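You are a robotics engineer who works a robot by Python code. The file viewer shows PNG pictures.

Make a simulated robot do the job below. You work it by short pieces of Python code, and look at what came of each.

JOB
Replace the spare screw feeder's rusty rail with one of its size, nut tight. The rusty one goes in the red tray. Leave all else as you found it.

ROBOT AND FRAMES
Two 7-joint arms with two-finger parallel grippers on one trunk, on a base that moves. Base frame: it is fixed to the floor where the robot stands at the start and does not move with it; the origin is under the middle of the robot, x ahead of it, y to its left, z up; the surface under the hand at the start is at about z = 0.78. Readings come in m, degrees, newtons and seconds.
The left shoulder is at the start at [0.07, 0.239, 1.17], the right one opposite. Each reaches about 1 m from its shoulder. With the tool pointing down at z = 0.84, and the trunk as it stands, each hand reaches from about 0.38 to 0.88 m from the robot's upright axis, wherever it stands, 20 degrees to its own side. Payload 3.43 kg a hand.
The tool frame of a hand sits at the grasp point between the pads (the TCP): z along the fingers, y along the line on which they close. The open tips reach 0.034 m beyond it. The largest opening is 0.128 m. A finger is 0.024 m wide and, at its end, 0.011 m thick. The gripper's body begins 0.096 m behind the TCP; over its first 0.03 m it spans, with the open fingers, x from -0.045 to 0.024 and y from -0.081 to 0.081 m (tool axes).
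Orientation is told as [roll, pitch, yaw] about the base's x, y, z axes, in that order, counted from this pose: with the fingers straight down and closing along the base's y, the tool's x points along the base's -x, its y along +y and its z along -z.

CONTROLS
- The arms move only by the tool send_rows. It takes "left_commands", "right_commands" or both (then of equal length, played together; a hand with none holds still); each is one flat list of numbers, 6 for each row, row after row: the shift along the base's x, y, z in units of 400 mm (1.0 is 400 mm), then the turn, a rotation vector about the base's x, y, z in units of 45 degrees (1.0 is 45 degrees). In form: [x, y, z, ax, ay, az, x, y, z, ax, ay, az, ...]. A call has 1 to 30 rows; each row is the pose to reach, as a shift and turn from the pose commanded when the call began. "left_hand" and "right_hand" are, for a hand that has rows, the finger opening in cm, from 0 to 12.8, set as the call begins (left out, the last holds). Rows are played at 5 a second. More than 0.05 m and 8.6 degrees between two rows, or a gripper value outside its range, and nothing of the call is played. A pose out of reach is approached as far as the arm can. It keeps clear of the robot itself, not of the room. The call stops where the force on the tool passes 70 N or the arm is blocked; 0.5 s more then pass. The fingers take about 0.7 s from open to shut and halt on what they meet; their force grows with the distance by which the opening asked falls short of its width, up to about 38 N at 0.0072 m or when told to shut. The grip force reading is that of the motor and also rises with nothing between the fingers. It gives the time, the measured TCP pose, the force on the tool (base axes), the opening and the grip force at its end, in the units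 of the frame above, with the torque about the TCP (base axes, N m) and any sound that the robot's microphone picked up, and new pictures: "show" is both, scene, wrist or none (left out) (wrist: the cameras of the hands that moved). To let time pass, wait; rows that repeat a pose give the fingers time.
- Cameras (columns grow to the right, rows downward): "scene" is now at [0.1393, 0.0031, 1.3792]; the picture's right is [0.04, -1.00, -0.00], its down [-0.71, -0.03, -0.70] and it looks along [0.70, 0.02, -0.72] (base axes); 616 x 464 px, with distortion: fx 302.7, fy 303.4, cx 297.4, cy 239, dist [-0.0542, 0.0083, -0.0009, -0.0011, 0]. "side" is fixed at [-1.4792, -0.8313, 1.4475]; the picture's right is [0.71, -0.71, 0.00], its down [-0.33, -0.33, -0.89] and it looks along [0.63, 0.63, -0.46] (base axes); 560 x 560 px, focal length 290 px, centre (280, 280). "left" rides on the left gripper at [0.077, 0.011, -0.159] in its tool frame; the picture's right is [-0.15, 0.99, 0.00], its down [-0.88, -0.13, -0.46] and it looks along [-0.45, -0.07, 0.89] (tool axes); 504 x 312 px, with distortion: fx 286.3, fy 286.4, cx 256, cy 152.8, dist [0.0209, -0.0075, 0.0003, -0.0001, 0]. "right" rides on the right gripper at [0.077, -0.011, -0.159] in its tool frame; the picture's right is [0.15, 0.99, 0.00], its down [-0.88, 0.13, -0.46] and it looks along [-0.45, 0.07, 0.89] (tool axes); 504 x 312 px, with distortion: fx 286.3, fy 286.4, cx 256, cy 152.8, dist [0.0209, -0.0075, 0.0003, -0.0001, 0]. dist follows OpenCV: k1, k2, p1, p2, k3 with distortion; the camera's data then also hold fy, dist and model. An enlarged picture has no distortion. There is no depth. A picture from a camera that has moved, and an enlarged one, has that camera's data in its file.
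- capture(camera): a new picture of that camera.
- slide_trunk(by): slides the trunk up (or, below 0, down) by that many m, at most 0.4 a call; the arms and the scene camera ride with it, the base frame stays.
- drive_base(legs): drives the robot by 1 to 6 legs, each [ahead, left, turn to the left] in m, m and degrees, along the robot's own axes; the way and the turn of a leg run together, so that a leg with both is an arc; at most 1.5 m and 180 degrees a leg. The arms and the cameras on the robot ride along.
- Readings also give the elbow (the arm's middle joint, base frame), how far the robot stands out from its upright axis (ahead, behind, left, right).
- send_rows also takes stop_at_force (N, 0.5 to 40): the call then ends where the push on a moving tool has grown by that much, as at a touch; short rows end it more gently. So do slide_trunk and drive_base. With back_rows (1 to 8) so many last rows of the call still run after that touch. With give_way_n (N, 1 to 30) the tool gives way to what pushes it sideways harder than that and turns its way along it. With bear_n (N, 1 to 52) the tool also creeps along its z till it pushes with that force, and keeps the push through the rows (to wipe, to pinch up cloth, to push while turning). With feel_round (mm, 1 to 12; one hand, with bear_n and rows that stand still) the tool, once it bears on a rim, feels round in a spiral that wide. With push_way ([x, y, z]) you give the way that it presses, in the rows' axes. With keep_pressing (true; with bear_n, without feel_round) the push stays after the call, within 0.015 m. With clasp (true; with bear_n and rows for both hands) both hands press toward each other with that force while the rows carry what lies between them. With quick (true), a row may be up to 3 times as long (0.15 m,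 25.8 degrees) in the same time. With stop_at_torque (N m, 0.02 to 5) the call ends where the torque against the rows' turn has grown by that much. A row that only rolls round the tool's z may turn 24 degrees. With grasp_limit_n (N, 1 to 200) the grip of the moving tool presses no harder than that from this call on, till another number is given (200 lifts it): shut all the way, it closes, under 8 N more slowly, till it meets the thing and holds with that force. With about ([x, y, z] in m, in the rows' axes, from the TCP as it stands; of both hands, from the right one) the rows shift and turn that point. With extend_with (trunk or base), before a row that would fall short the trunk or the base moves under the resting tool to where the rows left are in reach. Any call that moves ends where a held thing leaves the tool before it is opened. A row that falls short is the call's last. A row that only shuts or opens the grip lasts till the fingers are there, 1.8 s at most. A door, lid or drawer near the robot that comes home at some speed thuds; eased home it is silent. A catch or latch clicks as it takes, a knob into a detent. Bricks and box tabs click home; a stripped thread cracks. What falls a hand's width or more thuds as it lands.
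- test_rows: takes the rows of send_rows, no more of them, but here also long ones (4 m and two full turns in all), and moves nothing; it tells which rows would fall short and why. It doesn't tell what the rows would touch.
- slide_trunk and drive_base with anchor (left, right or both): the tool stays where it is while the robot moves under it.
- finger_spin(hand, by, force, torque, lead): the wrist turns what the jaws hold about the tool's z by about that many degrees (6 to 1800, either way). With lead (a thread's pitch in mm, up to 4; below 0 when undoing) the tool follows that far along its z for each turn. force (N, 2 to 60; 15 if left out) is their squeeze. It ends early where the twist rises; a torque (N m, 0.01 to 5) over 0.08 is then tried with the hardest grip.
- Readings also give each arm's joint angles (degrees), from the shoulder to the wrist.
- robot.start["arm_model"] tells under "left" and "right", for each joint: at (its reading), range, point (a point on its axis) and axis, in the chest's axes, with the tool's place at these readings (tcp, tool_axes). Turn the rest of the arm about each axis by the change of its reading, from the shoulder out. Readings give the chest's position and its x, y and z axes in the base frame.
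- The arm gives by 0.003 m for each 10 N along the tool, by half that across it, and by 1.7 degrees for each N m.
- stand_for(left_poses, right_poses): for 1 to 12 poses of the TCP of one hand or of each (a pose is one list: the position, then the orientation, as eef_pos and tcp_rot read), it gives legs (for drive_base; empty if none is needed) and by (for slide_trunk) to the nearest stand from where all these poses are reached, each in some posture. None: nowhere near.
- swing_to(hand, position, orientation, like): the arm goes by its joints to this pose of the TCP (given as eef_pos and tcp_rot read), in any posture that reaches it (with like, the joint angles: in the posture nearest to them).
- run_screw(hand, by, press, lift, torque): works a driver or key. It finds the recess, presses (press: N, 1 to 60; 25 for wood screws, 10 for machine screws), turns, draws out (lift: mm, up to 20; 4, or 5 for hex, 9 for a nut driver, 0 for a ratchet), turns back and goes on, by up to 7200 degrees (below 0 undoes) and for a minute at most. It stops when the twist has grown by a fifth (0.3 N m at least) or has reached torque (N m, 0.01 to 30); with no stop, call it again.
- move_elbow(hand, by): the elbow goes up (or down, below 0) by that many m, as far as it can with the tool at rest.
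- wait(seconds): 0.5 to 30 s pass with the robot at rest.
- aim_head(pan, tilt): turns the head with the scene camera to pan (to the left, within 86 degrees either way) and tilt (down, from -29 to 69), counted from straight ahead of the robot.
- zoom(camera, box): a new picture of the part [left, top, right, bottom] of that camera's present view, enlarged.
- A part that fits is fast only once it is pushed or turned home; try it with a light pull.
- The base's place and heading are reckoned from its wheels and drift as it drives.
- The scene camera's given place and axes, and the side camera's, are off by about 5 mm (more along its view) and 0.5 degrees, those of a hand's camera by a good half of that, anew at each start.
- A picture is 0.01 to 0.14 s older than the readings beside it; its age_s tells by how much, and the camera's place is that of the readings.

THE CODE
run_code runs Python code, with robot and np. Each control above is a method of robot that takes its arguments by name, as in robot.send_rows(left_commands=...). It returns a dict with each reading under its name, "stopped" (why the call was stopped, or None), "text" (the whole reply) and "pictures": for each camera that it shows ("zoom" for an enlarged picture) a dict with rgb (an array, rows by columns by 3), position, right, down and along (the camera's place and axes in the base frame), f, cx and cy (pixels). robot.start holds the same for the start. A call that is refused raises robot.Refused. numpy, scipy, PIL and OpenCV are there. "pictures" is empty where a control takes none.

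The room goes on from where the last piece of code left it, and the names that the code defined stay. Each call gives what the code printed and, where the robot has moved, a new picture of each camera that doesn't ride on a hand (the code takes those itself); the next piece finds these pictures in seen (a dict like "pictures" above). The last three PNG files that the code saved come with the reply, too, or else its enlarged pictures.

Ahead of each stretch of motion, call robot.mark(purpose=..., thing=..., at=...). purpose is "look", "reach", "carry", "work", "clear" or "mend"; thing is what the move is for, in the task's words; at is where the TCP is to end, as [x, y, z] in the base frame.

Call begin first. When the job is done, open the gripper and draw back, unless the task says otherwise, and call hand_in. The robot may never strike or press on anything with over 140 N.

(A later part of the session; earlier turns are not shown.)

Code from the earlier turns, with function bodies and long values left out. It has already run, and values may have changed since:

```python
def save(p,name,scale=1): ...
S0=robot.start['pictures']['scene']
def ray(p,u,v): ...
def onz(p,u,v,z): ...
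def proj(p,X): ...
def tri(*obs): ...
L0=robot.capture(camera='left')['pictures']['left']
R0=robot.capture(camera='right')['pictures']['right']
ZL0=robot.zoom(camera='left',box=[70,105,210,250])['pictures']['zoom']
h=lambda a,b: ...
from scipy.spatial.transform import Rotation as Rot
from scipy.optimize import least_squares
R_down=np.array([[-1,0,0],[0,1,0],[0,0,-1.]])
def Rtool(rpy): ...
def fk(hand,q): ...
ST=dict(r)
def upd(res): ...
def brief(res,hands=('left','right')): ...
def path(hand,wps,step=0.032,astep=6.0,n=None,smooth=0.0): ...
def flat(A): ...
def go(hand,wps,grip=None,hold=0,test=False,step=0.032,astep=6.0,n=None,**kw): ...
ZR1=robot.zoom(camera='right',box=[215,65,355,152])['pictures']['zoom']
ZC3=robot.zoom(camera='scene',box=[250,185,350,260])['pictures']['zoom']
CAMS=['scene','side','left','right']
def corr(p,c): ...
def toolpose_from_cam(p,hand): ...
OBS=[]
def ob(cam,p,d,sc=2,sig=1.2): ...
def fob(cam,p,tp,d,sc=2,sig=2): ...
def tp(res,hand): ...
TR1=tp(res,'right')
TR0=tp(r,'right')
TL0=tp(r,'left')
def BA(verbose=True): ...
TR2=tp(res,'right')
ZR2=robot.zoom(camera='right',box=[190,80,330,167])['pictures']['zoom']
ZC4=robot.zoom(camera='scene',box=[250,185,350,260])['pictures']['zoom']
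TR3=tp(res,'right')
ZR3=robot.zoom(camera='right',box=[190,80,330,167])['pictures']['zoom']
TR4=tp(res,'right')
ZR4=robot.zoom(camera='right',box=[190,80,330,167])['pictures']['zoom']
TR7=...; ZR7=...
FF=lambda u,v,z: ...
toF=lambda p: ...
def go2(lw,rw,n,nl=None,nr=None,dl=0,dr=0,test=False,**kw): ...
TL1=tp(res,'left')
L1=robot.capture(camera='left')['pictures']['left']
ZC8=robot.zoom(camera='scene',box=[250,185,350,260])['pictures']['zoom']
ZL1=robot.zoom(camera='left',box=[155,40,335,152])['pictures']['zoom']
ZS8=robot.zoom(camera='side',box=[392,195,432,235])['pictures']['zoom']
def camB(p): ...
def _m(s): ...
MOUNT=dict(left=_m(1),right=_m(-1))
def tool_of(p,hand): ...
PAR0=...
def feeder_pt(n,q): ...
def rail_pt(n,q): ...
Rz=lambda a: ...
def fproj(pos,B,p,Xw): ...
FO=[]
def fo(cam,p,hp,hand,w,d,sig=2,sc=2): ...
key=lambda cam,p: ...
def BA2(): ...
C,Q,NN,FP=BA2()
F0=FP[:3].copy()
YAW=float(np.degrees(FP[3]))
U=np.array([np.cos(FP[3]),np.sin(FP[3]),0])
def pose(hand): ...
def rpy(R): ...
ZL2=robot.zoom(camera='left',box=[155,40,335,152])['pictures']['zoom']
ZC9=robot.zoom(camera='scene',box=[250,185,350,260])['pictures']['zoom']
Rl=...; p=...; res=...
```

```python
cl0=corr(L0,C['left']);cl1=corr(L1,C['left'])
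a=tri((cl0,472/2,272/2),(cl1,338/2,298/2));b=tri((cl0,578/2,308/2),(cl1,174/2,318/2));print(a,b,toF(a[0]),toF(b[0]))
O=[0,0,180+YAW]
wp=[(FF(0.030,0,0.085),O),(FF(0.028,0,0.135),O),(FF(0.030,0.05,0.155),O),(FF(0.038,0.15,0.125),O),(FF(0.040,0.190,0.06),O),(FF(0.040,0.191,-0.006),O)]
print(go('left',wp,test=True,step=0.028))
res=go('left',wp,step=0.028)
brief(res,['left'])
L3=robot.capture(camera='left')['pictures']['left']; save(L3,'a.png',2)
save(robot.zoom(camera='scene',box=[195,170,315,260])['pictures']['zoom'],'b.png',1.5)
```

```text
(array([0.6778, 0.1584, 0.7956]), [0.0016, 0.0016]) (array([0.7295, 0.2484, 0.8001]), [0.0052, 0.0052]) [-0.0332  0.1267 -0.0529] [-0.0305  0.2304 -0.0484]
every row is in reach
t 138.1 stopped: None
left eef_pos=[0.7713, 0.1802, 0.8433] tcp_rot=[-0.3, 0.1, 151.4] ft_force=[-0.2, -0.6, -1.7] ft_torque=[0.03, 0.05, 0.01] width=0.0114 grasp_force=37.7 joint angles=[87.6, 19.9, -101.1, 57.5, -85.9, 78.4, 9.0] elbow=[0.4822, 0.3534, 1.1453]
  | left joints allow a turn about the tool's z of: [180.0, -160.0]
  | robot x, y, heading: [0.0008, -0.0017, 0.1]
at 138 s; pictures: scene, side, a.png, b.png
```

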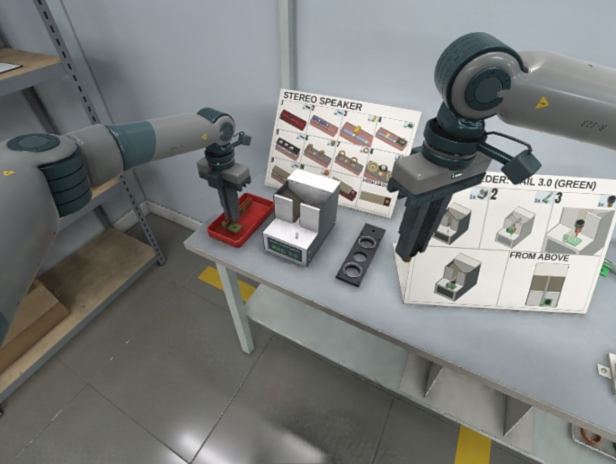

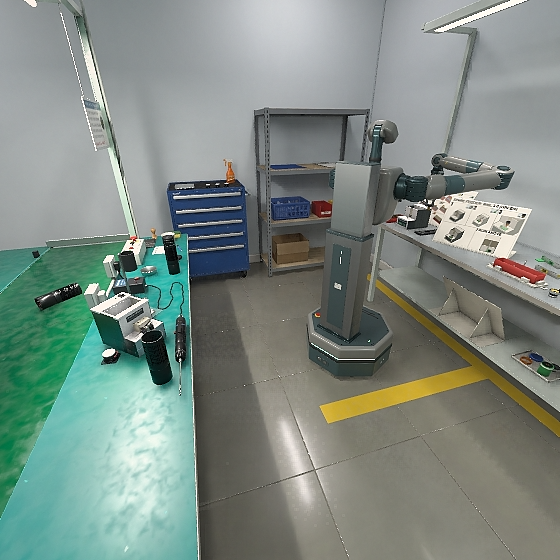

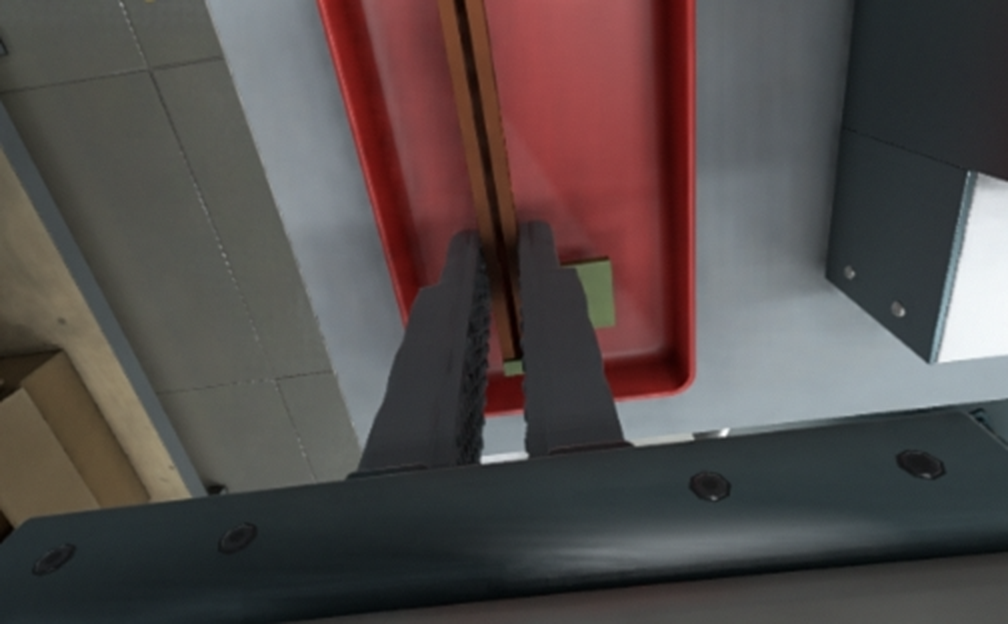

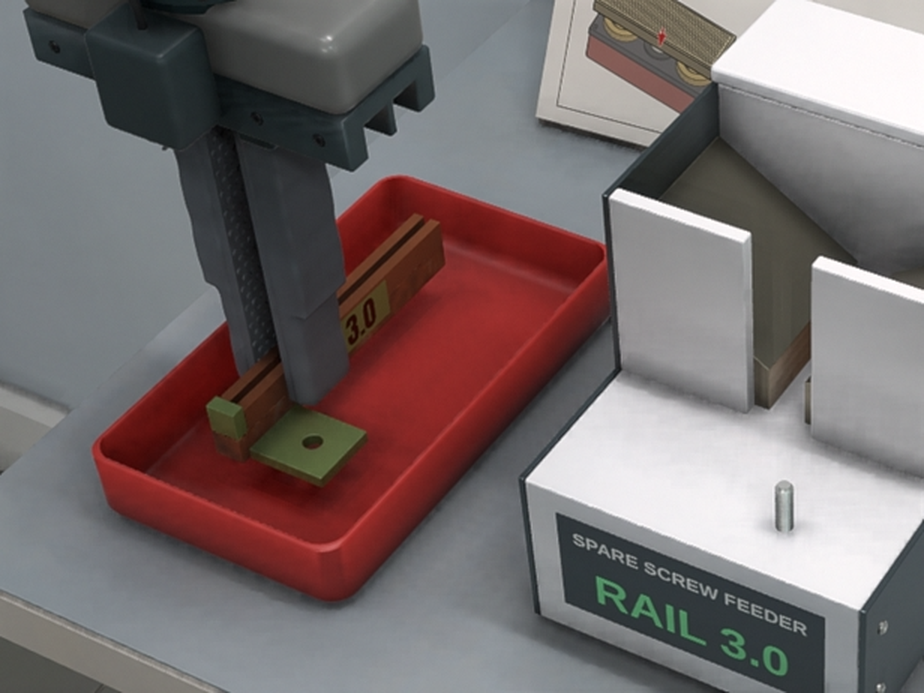

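```python
p,Rl=pose('left')
res=go('left',[(p+[0,0,-0.024],None)],step=0.004,stop_at_force=3)
brief(res,['left'])
if res['stopped']:
    robot.mark(purpose='clear',thing='rusty rail in the red tray',at=[0.50,0.22,1.07])
    res=upd(robot.send_rows(left_commands=flat([[0]*6]),left_hand=3.6))
    p,Rl=pose('left');print(p)
    res=go('left',[(p+[0,0,0.06],None),(p+[-0.07,0.01,0.16],[0,0,138]),([0.50,0.22,1.07],[0,0,100])])
    brief(res)
    ZC10=robot.zoom(camera='scene',box=[250,185,350,260])['pictures']['zoom'];save(ZC10,'a.png',2)
    save(robot.zoom(camera='scene',box=[195,170,315,260])['pictures']['zoom'],'b.png',1.5)
NB=np.array([0.8855,-0.4645,0]);TB=np.array([-0.4645,-0.8855,0])
for nme,uv,z in (('leg foot',(252,350),0),('shelf',(330,372),0.25),('shelf',(330,372),0.2)): a=onz(S0,*uv,z);print(nme,a,a@NB,a@TB)
```

```text
t 140.3 stopped: stopped in row 8 (left hand): the force on the tool changed by as much as was asked; the commanded pose now lies on the row's line, as far along as the tool got
left eef_pos=[0.773, 0.1802, 0.827] tcp_rot=[-0.2, 0.1, 151.4] ft_force=[0.4, 0.2, -1.6] ft_torque=[-0.02, 0.05, 0.02] width=0.0114 grasp_force=38.5 joint angles=[86.2, 19.3, -101.2, 56.1, -86.4, 77.3, 8.3] elbow=[0.4836, 0.3486, 1.1358]
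  | left joints allow a turn about the tool's z of: [180.0, -160.0]
  | robot x, y, heading: [0.0008, -0.0017, 0.1]
  | stopped in row 8 (left hand): the force on the tool changed by as much as was asked; the commanded pose now lies on the row's line, as far along as the tool got
[0.7728 0.1799 0.8261]
t 144.7 stopped: None
left eef_pos=[0.4991, 0.22, 1.072] tcp_rot=[0.0, 0.0, 100.4] ft_force=[-0.7, 0.3, -0.4] ft_torque=[-0.02, 0.01, -0.05] width=0.0358 grasp_force=0.0 joint angles=[108.6, 47.3, -90.6, 120.0, -72.8, 94.9, -6.2] elbow=[0.369, 0.5326, 1.2717]
right eef_pos=[0.4692, -0.1874, 1.0407] tcp_rot=[0.0, -0.1, 25.5] ft_force=[0.4, -0.5, 0.5] ft_torque=[0.01, -0.01, -0.01] width=0.0246 grasp_force=36.9 joint angles=[97.5, 44.2, -80.1, 126.4, -76.9, 98.8, -121.7] elbow=[0.3956, -0.5121, 1.2179]
  | left joints allow a turn about the tool's z of: [170.0, -200.0]
  | robot x, y, heading: [0.0008, -0.0017, 0.1]
leg foot [0.7473 0.239  0.    ] 0.5507331233248116 -0.5588012657869801
shelf [ 0.5632 -0.1022  0.25  ] 0.5461400819374022 -0.1711171281722643
shelf [ 0.5819 -0.1068  0.2   ] 0.5649246144355159 -0.17570742343316867
at 145 s; pictures: scene, side, a.png, b.png
```

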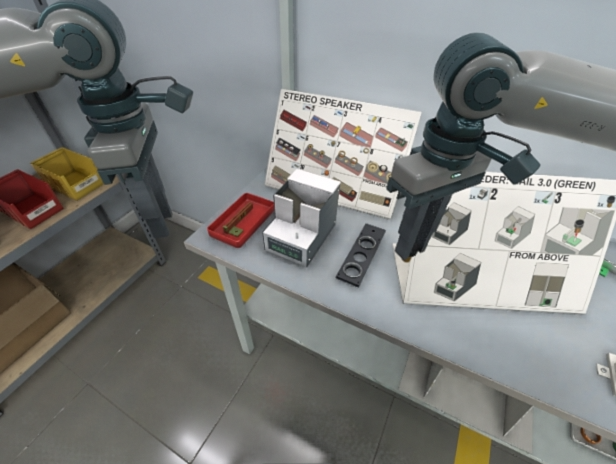

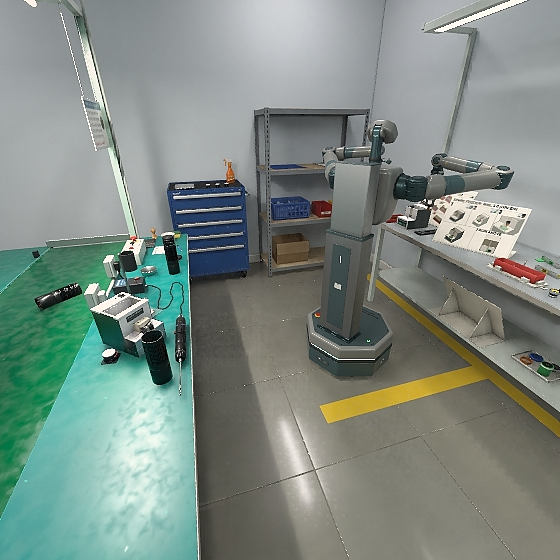

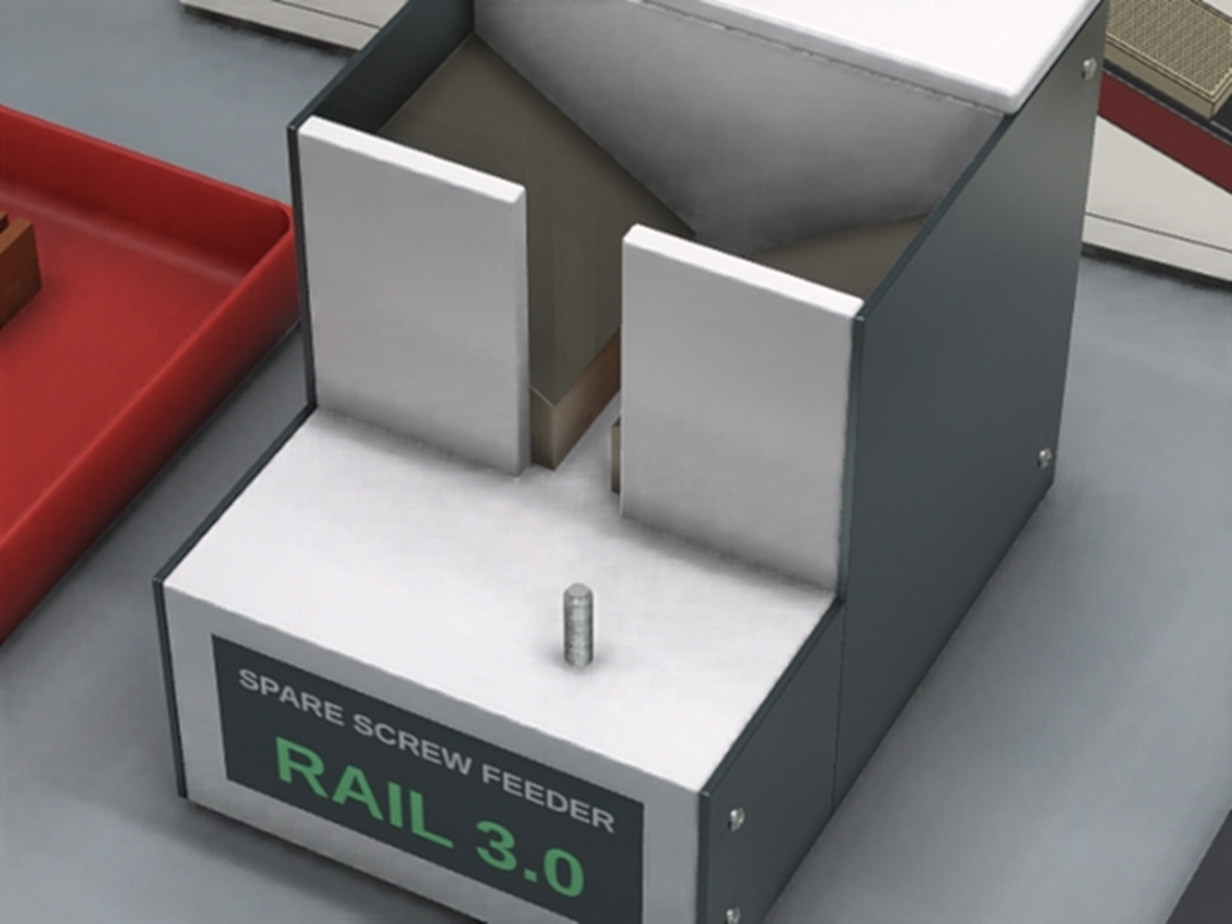

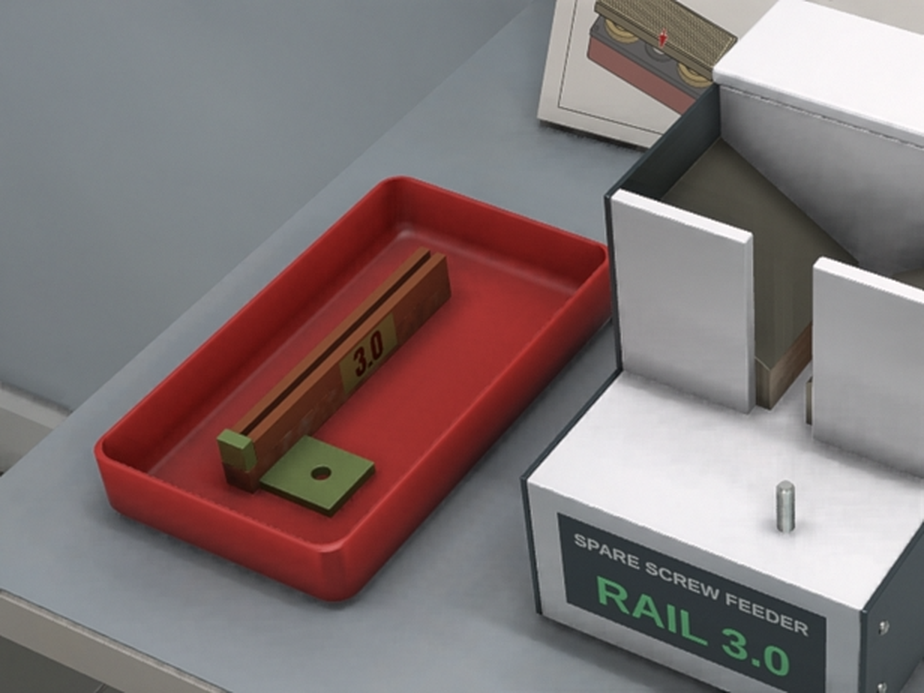

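```python
def leg_to(x,y,hd):
    x0,y0,h0=ST['robot x, y, heading'];th=np.radians(hd-h0)
    d=Rz(-np.radians(h0))[:2,:2]@np.array([x-x0,y-y0])
    Vm=np.eye(2) if abs(th)<1e-6 else np.array([[np.sin(th),-(1-np.cos(th))],[1-np.cos(th),np.sin(th)]])/th
    a=np.linalg.solve(Vm,d);return [float(a[0]),float(a[1]),float(hd-h0)]
tg=0.10*NB+0.80*TB
lg=leg_to(tg[0],tg[1],-45);print(tg,lg)
robot.mark(purpose='reach',thing='new green 3.0 rail',at=[0.61,-0.846,0.825])
res=upd(robot.drive_base(legs=[lg]))
brief(res)
S2=res['pictures']['scene']
print(proj(S2,[0.6,-0.86,0.79]))
```

```text
[-0.2831 -0.7549  0.    ] [0.025937242288512876, -0.8256169527125738, -45.1]
t 149.2 stopped: None
left eef_pos=[0.2152, -0.9753, 1.0708] tcp_rot=[0.0, -0.1, 53.4] ft_force=[-0.3, 0.4, -0.3] ft_torque=[-0.01, 0.02, 0.0] width=0.0358 grasp_force=0.1 joint angles=[108.6, 47.3, -90.6, 119.9, -72.7, 95.0, -6.2] elbow=[0.3537, -0.6699, 1.2702]
right eef_pos=[-0.1048, -1.2328, 1.0398] tcp_rot=[-0.1, -0.2, -21.8] ft_force=[-0.3, -0.1, 0.5] ft_torque=[-0.02, 0.01, -0.01] width=0.0246 grasp_force=37.1 joint angles=[97.5, 44.2, -80.1, 126.4, -76.9, 98.8, -121.7] elbow=[-0.3952, -1.4028, 1.2206]
  | robot x, y, heading: [-0.2852, -0.7592, -46.9]
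  | cut short: leg 1
[ 81.7574 251.173 ]
at 149 s; pictures: scene, side
```

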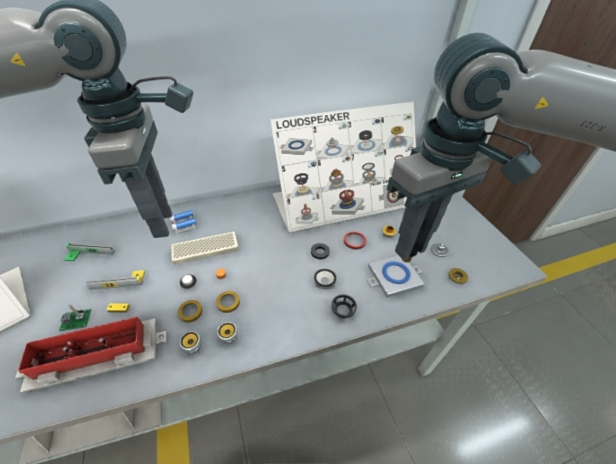

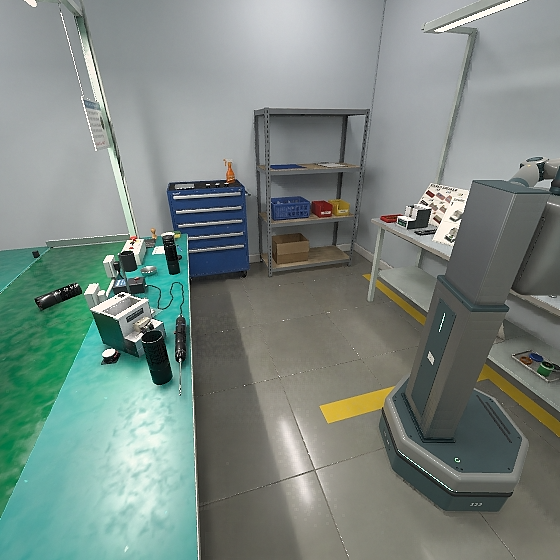

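```python
print(res['text'])
ZG3=robot.zoom(camera='scene',box=[45,225,145,300])['pictures']['zoom'];save(ZG3,'a.png',2)
ZG4=robot.zoom(camera='scene',box=[0,190,260,400])['pictures']['zoom'];save(ZG4,'b.png',2)
L4=robot.capture(camera='left')['pictures']['left']; save(L4,'c.png',2)
```

```text
time_s: 149.2
left_eef_pos: [0.2152, -0.9753, 1.0708]
left_tcp_rot: [0.0, -0.1, 53.4]
left_ft_force: [-0.3, 0.4, -0.3]
left_ft_torque: [-0.01, 0.02, 0.0]
left_width: 0.0358
left_grasp_force: 0.1
left_joint angles: [108.6, 47.3, -90.6, 119.9, -72.7, 95.0, -6.2]
left_elbow: [0.3537, -0.6699, 1.2702]
right_eef_pos: [-0.1048, -1.2328, 1.0398]
right_tcp_rot: [-0.1, -0.2, -21.8]
right_ft_force: [-0.3, -0.1, 0.5]
right_ft_torque: [-0.02, 0.01, -0.01]
right_width: 0.0246
right_grasp_force: 37.1
right_joint angles: [97.5, 44.2, -80.1, 126.4, -76.9, 98.8, -121.7]
right_elbow: [-0.3952, -1.4028, 1.2206]
trunk travel left (down, up): [-0.651, 0.289]
robot x, y, heading: [-0.2852, -0.7592, -46.9]
stands out: [0.568, 0.299, 0.603, 0.588]
chest position: [-0.2827, -0.7628, 1.1709]
chest axes: [[0.6801, -0.7332, -0.0039], [0.7332, 0.6801, -0.0009], [0.0033, -0.0022, 1.0]]
head pan, tilt: [0.0, 45.1]
cut short: leg 1
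at 149 s; pictures: a.png, b.png, c.png
```

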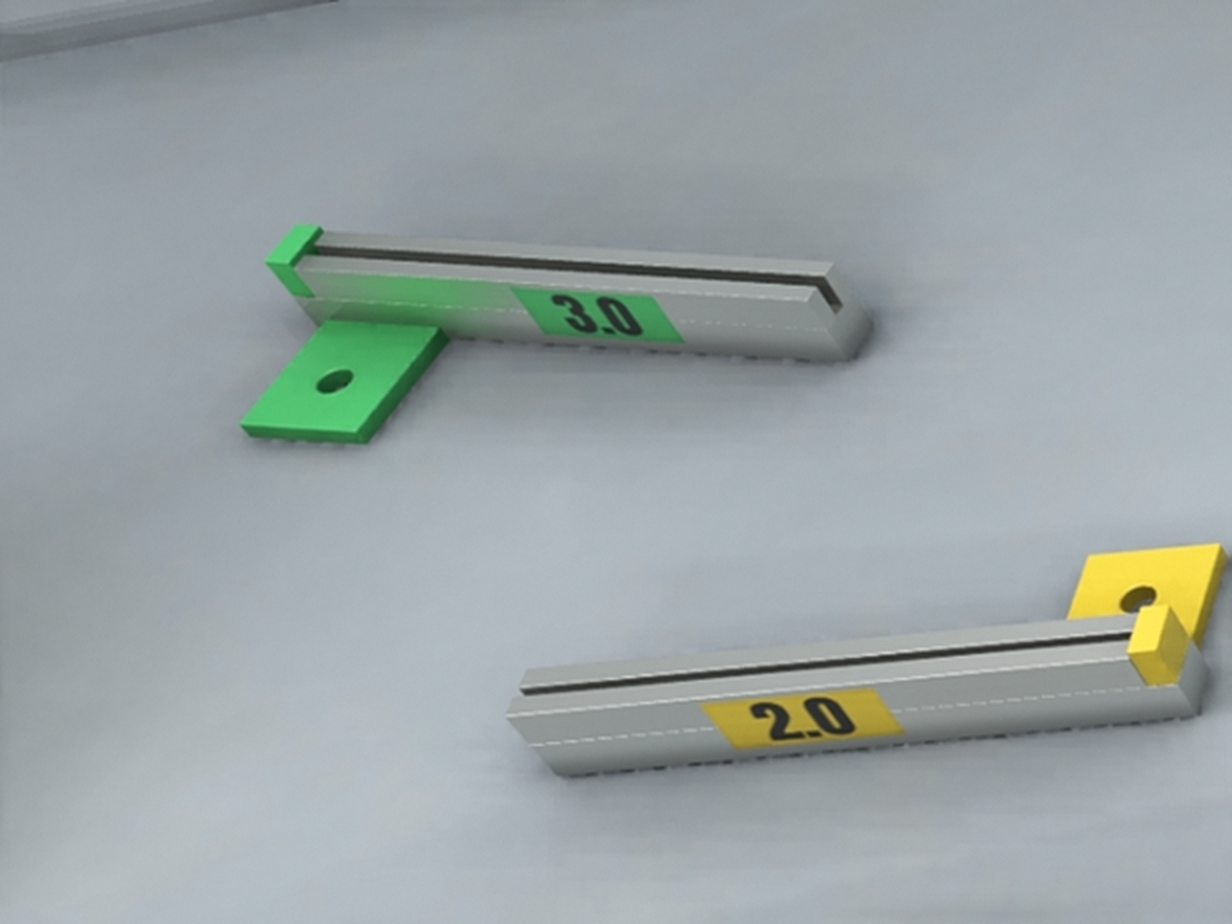

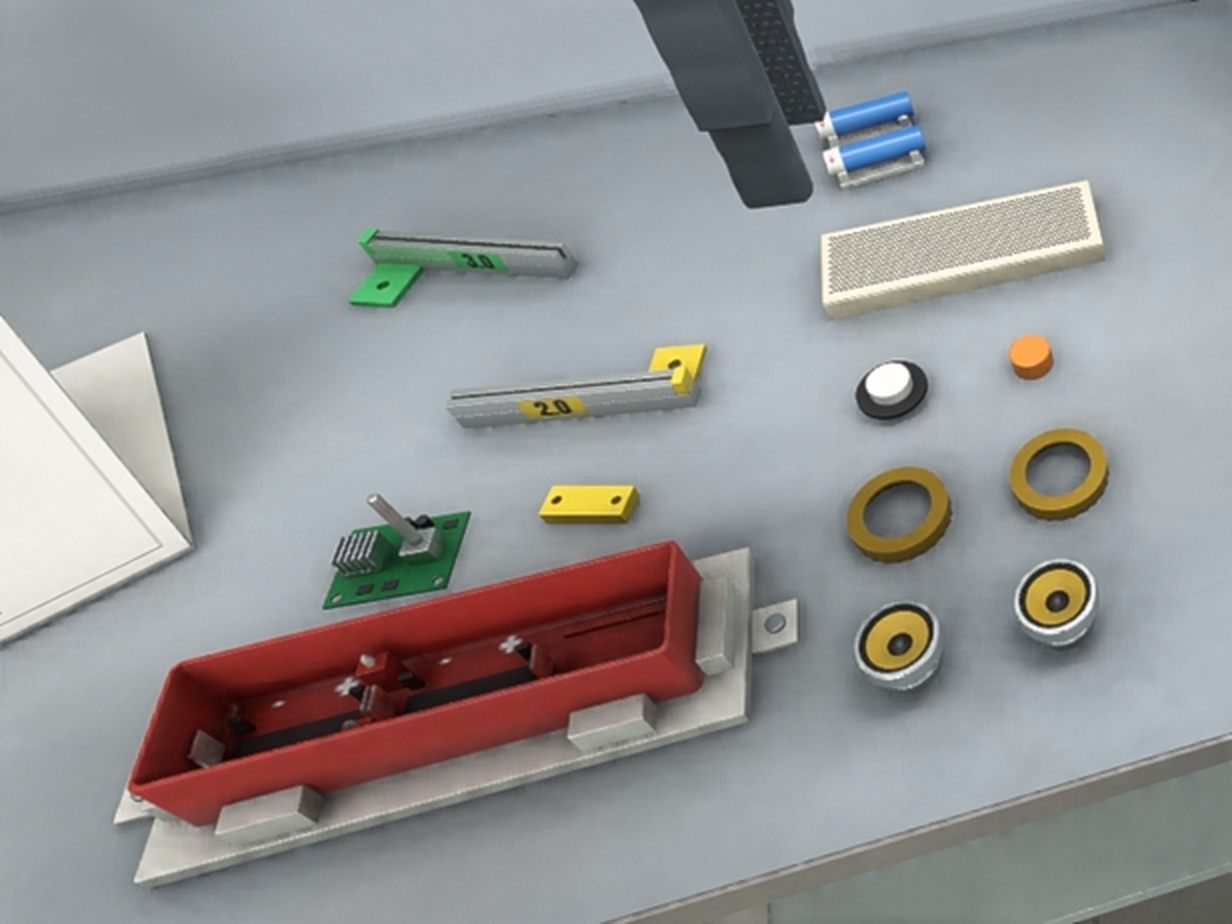

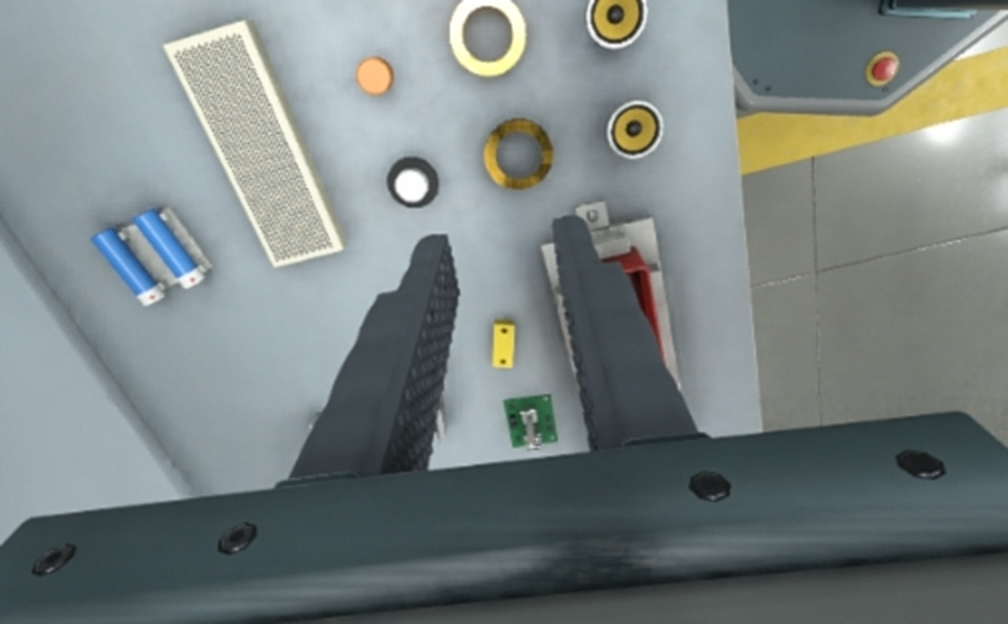

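```python
def fit_pose(obs,x0,ptf,prior=None,free6=False):
    """obs: list of (corrected picture,{name:(u,v)},scale,sigma); x=(x,y,z,yaw[,roll,pitch])"""
    def f(x):
        R=Rz(x[3]) if not free6 else Rz(x[3])@Rot.from_euler('xy',x[4:6]).as_matrix();o=[]
        for p,d,sc,sg in obs:
            B=camB(p)
            for n,(u,v) in d.items(): o+=list((fproj(p['position'],B,p,x[:3]+R@ptf(n,Q))-[(u+.5)/sc-.5,(v+.5)/sc-.5])/sg)
        if prior is not None: o+=list((x-x0)/prior)
        return np.array(o)
    s=least_squares(f,np.array(x0,float),x_scale=0.001);sd=np.sqrt(np.diag(np.linalg.pinv(s.jac.T@s.jac)))
    print('fit',s.x[:3],np.degrees(s.x[3:]),'sd mm',sd[:3]*1000,np.degrees(sd[3:]),'res',np.round(f(s.x),1));return s.x
cg=corr(ZG3,C['scene'])
dG=dict(hole=(335,381),tabFR=(241,426),tabBR=(357,432),tabBL=(443,327),sFL=(299,225),sBL=(323,227),sFR=(266,262),sBR=(291,263),endL=(833,263),endR=(809,298))
G=fit_pose([(cg,dG,2,1.2)],np.array([0.6,-0.82,0.781,np.radians(-130)]),rail_pt,prior=np.array([1,1,0.003,1]))
GRIP_IN_RAIL=np.array([0.0435-Q['su'],Q['hv'],0.0425])
GP=G[:3]+Rz(G[3])@GRIP_IN_RAIL;print('grip',GP,np.degrees(G[3])+180)
c4=corr(ZG4,C['scene'])
for nme,uv in dict(wall1=(0,200),wall2=(600,96),wall3=(1100,8),cardBR=(193,546),cardfoot=(146,334),edge1=(630,924),edge2=(1232,737)).items():
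    a=onz(c4,uv[0]/2,uv[1]/2,0.781);print(nme,a,a@NB,a@TB)
print(GP@NB,GP@TB)
OG=[0,0,np.degrees(G[3])+180]
wp=[(GP+[-0.12,-0.035,0.17],OG),(GP+[0,0,0.07],OG)]
print(go('left',wp+[(GP,OG)],test=True))
```

```text
fit [ 0.6048 -0.8269  0.7763] [-141.7257] sd mm [2.4366 0.1518 1.8016] [0.2423] res [ 0.7  0.4  0.2 -0.8 -0.1 -0.3 -0.7  0.  -0.3 -0.1 -0.8 -0.4  0.1 -0.2 -0.7 -0.1  1.5 -0.   0.2  1.2  0.  -0.  -1.6 -0.2]
grip [ 0.6019 -0.8598  0.8188] 38.274296530577686
wall1 [ 0.8758 -0.6799  0.781 ] 1.0913102156871421 0.1952689316463749
wall2 [ 0.6861 -1.0022  0.781 ] 1.073088463564615 0.568739651538349
wall3 [ 0.5016 -1.3192  0.781 ] 1.0569775738068907 0.9351447688986086
cardBR [ 0.481  -0.6919  0.781 ] 0.7473544990718775 0.3892665626320023
cardfoot [ 0.6677 -0.7147  0.781 ] 0.9232281228742701 0.3226950202839523
edge1 [ 0.1369 -0.7657  0.781 ] 0.47694032671773684 0.6144276606097521
edge2 [ 0.0066 -0.9944  0.781 ] 0.4677313507906361 0.8774523160140596
0.9323454303179953 0.481740228991944
every row is in reach
at 149 s; pictures: scene, side
```

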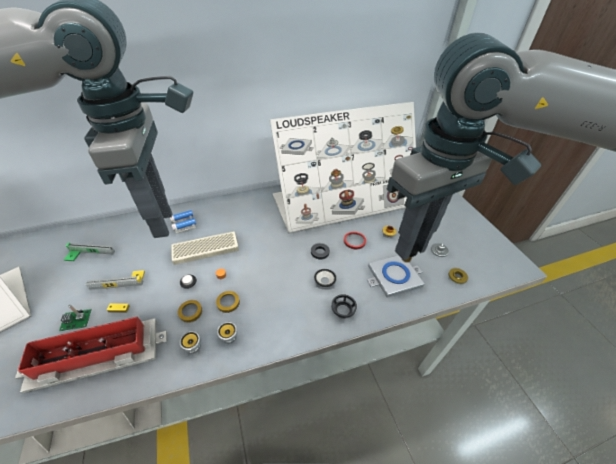

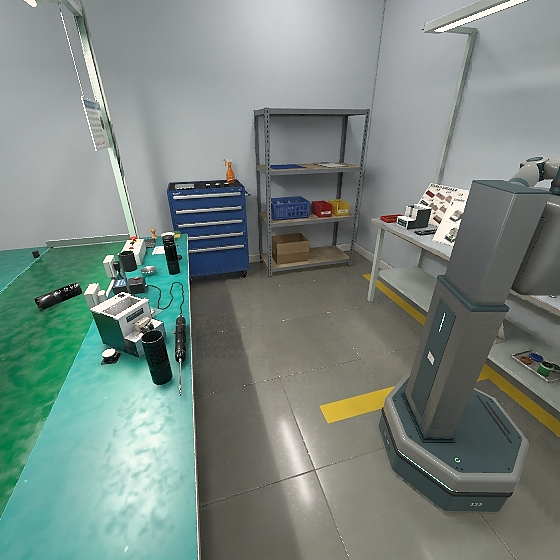

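```python
G=fit_pose([(cg,dG,2,1.2)],np.array([0.6,-0.82,0.780,np.radians(-130)]),rail_pt,prior=np.array([1,1,0.0005,1]))
GP=G[:3]+Rz(G[3])@GRIP_IN_RAIL;OG=[0,0,np.degrees(G[3])+180];print(GP,OG)
res=go('left',[(GP+[-0.11,-0.035,0.14],[0,0,OG[2]+3]),(GP+[0,0,0.045],OG)])
brief(res,['left'])
L5=robot.capture(camera='left')['pictures']['left']; save(L5,'a.png',2)
ZL5=robot.zoom(camera='left',box=[175,60,335,160])['pictures']['zoom'];save(ZL5,'b.png',2)
ZG5=robot.zoom(camera='scene',box=[35,205,135,280])['pictures']['zoom'];save(ZG5,'c.png',2)
```

```text
fit [ 0.6003 -0.827   0.7797] [-141.9] sd mm [0.7166 0.1475 0.4879] [0.2237] res [ 0.4  0.5 -0.2 -0.7 -0.4 -0.  -0.7  0.  -0.4 -0.5 -0.9 -0.7 -0.1 -0.5 -0.9 -0.4  2.3  0.2  0.9  1.6  0.  -0.  -0.6 -0.2]
[ 0.5973 -0.8598  0.8222] [0, 0, np.float64(38.09997166694944)]
t 154.1 stopped: None
left eef_pos=[0.5972, -0.8605, 0.8659] tcp_rot=[0.1, -0.1, 38.5] ft_force=[0.9, -0.4, 0.8] ft_torque=[-0.02, 0.03, 0.0] width=0.0358 grasp_force=0.0 joint angles=[86.8, 56.2, -95.7, 61.6, -87.8, 81.7, -89.0] elbow=[0.3641, -0.6128, 1.1504]
  | left joints allow a turn about the tool's z of: [80.0, -260.0]
  | robot x, y, heading: [-0.2852, -0.7592, -46.8]
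at 154 s; pictures: scene, side, a.png, b.png, c.png
```

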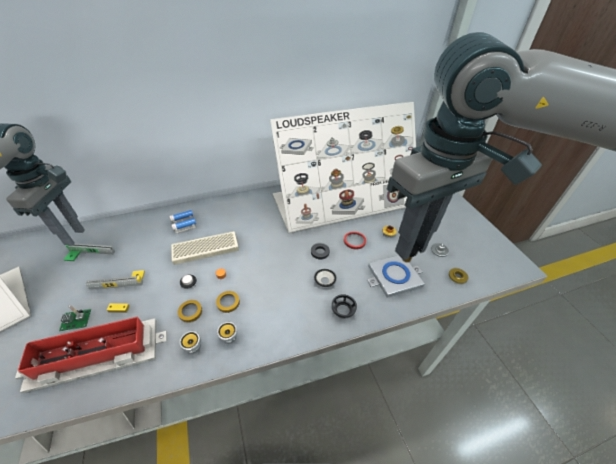

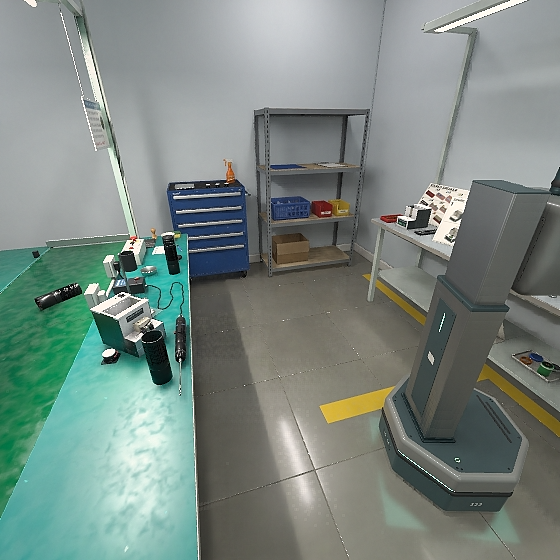

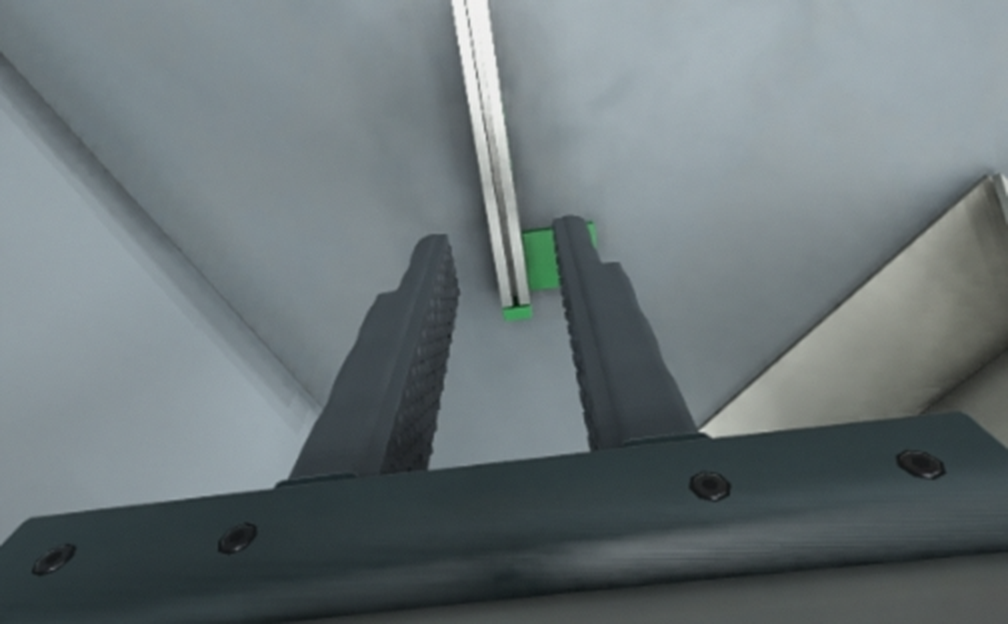

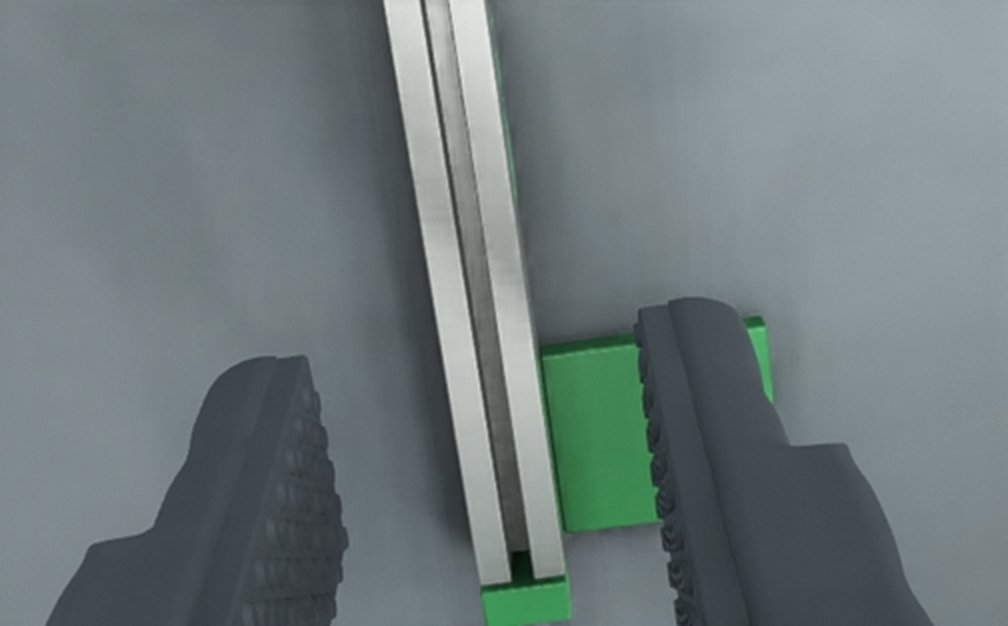

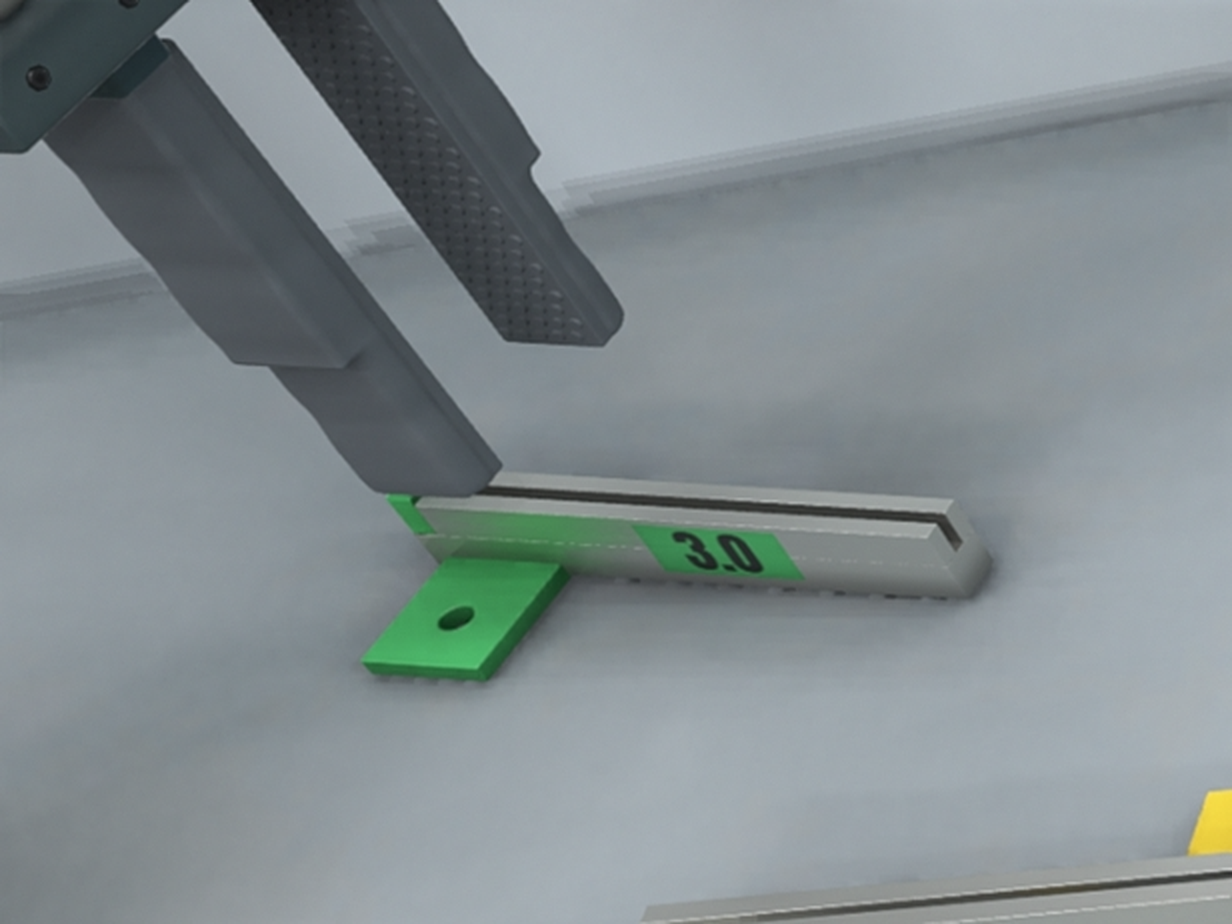

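```python
cl5=corr(ZL5,C['left']);cg5=corr(ZG5,C['scene'])
dl=dict(tabBR=(765,323),tabBL=(543,354),tabFL=(565,531),sBL=(482,590),sBR=(569,580),sFR=(571,620))
dg=dict(hole=(456,618),tabFR=(361,661),tabBR=(479,669),tabBL=(566,565),endL=(952,500),endR=(928,536))
G1=fit_pose([(cl5,dl,2,1.2)],G,rail_pt,prior=np.array([1,1,0.001,0.01]))
G2=fit_pose([(cg5,dg,2,1.2)],G,rail_pt,prior=np.array([1,1,0.001,1]))
a=onz(cl5,(385+485)/4,0,G1[2]+Q['rh']);b=onz(cl5,(482+565)/4,580/2,G1[2]+Q['rh']);yw=np.arctan2(*(a-b)[1::-1]);print('yaw by hand cam',np.degrees(yw))
G1[3]=yw
GP=G1[:3]+Rz(G1[3])@(GRIP_IN_RAIL+[-0.0007,0,0]);OG=[0,0,np.degrees(G1[3])+180];print(GP,OG,pose('left')[0],rpy(pose('left')[1]))
res=go('left',[(GP,OG)],grip=2.6,step=0.014,hold=1,stop_at_force=8)
brief(res,['left']);p,Rl=pose('left');print(Rz(-G1[3])@(p-G1[:3]),GRIP_IN_RAIL,rpy(Rl))
ZL6=robot.zoom(camera='left',box=[175,90,335,190])['pictures']['zoom'];save(ZL6,'b.png',2)
ZG6=robot.zoom(camera='scene',box=[35,205,135,280])['pictures']['zoom'];save(ZG6,'c.png',2)
```

```text
fit [ 0.6012 -0.8271  0.7797] [-141.8283] sd mm [0.3429 0.2725 0.835 ] [0.3457] res [ 1.2  0.5 -1.2  0.5  0.1 -0.4  0.2  0.7 -0.8  0.3  0.5 -1.7  0.  -0.   0.   0.1]
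fit [ 0.6014 -0.8269  0.779 ] [-141.9165] sd mm [1.2648 0.23   0.942 ] [0.3041] res [ 0.2  0.1  0.1 -0.3 -1.1 -0.5 -1.9 -0.7  2.   0.1  0.6  1.   0.   0.  -0.7 -0. ]
yaw by hand cam -142.0676849161142
[ 0.5986 -0.8595  0.8222] [0, 0, np.float64(37.93231508388581)] [ 0.5976 -0.8601  0.8648] [-0.0617 -0.1017 38.4576]
t 156.2 stopped: None
left eef_pos=[0.5985, -0.8605, 0.8245] tcp_rot=[0.1, 0.0, 38.0] ft_force=[0.5, 0.3, 0.8] ft_torque=[-0.03, 0.01, 0.02] width=0.0256 grasp_force=0.0 joint angles=[82.7, 54.9, -95.6, 59.2, -87.8, 77.9, -90.6] elbow=[0.3621, -0.6198, 1.1318]
  | left joints allow a turn about the tool's z of: [80.0, -260.0]
  | robot x, y, heading: [-0.2852, -0.7592, -46.8]
[0.0234 0.0239 0.0438] [0.0226 0.024  0.0425] [ 0.1717 -0.0894 37.9865]
at 156 s; pictures: scene, side, b.png, c.png
```

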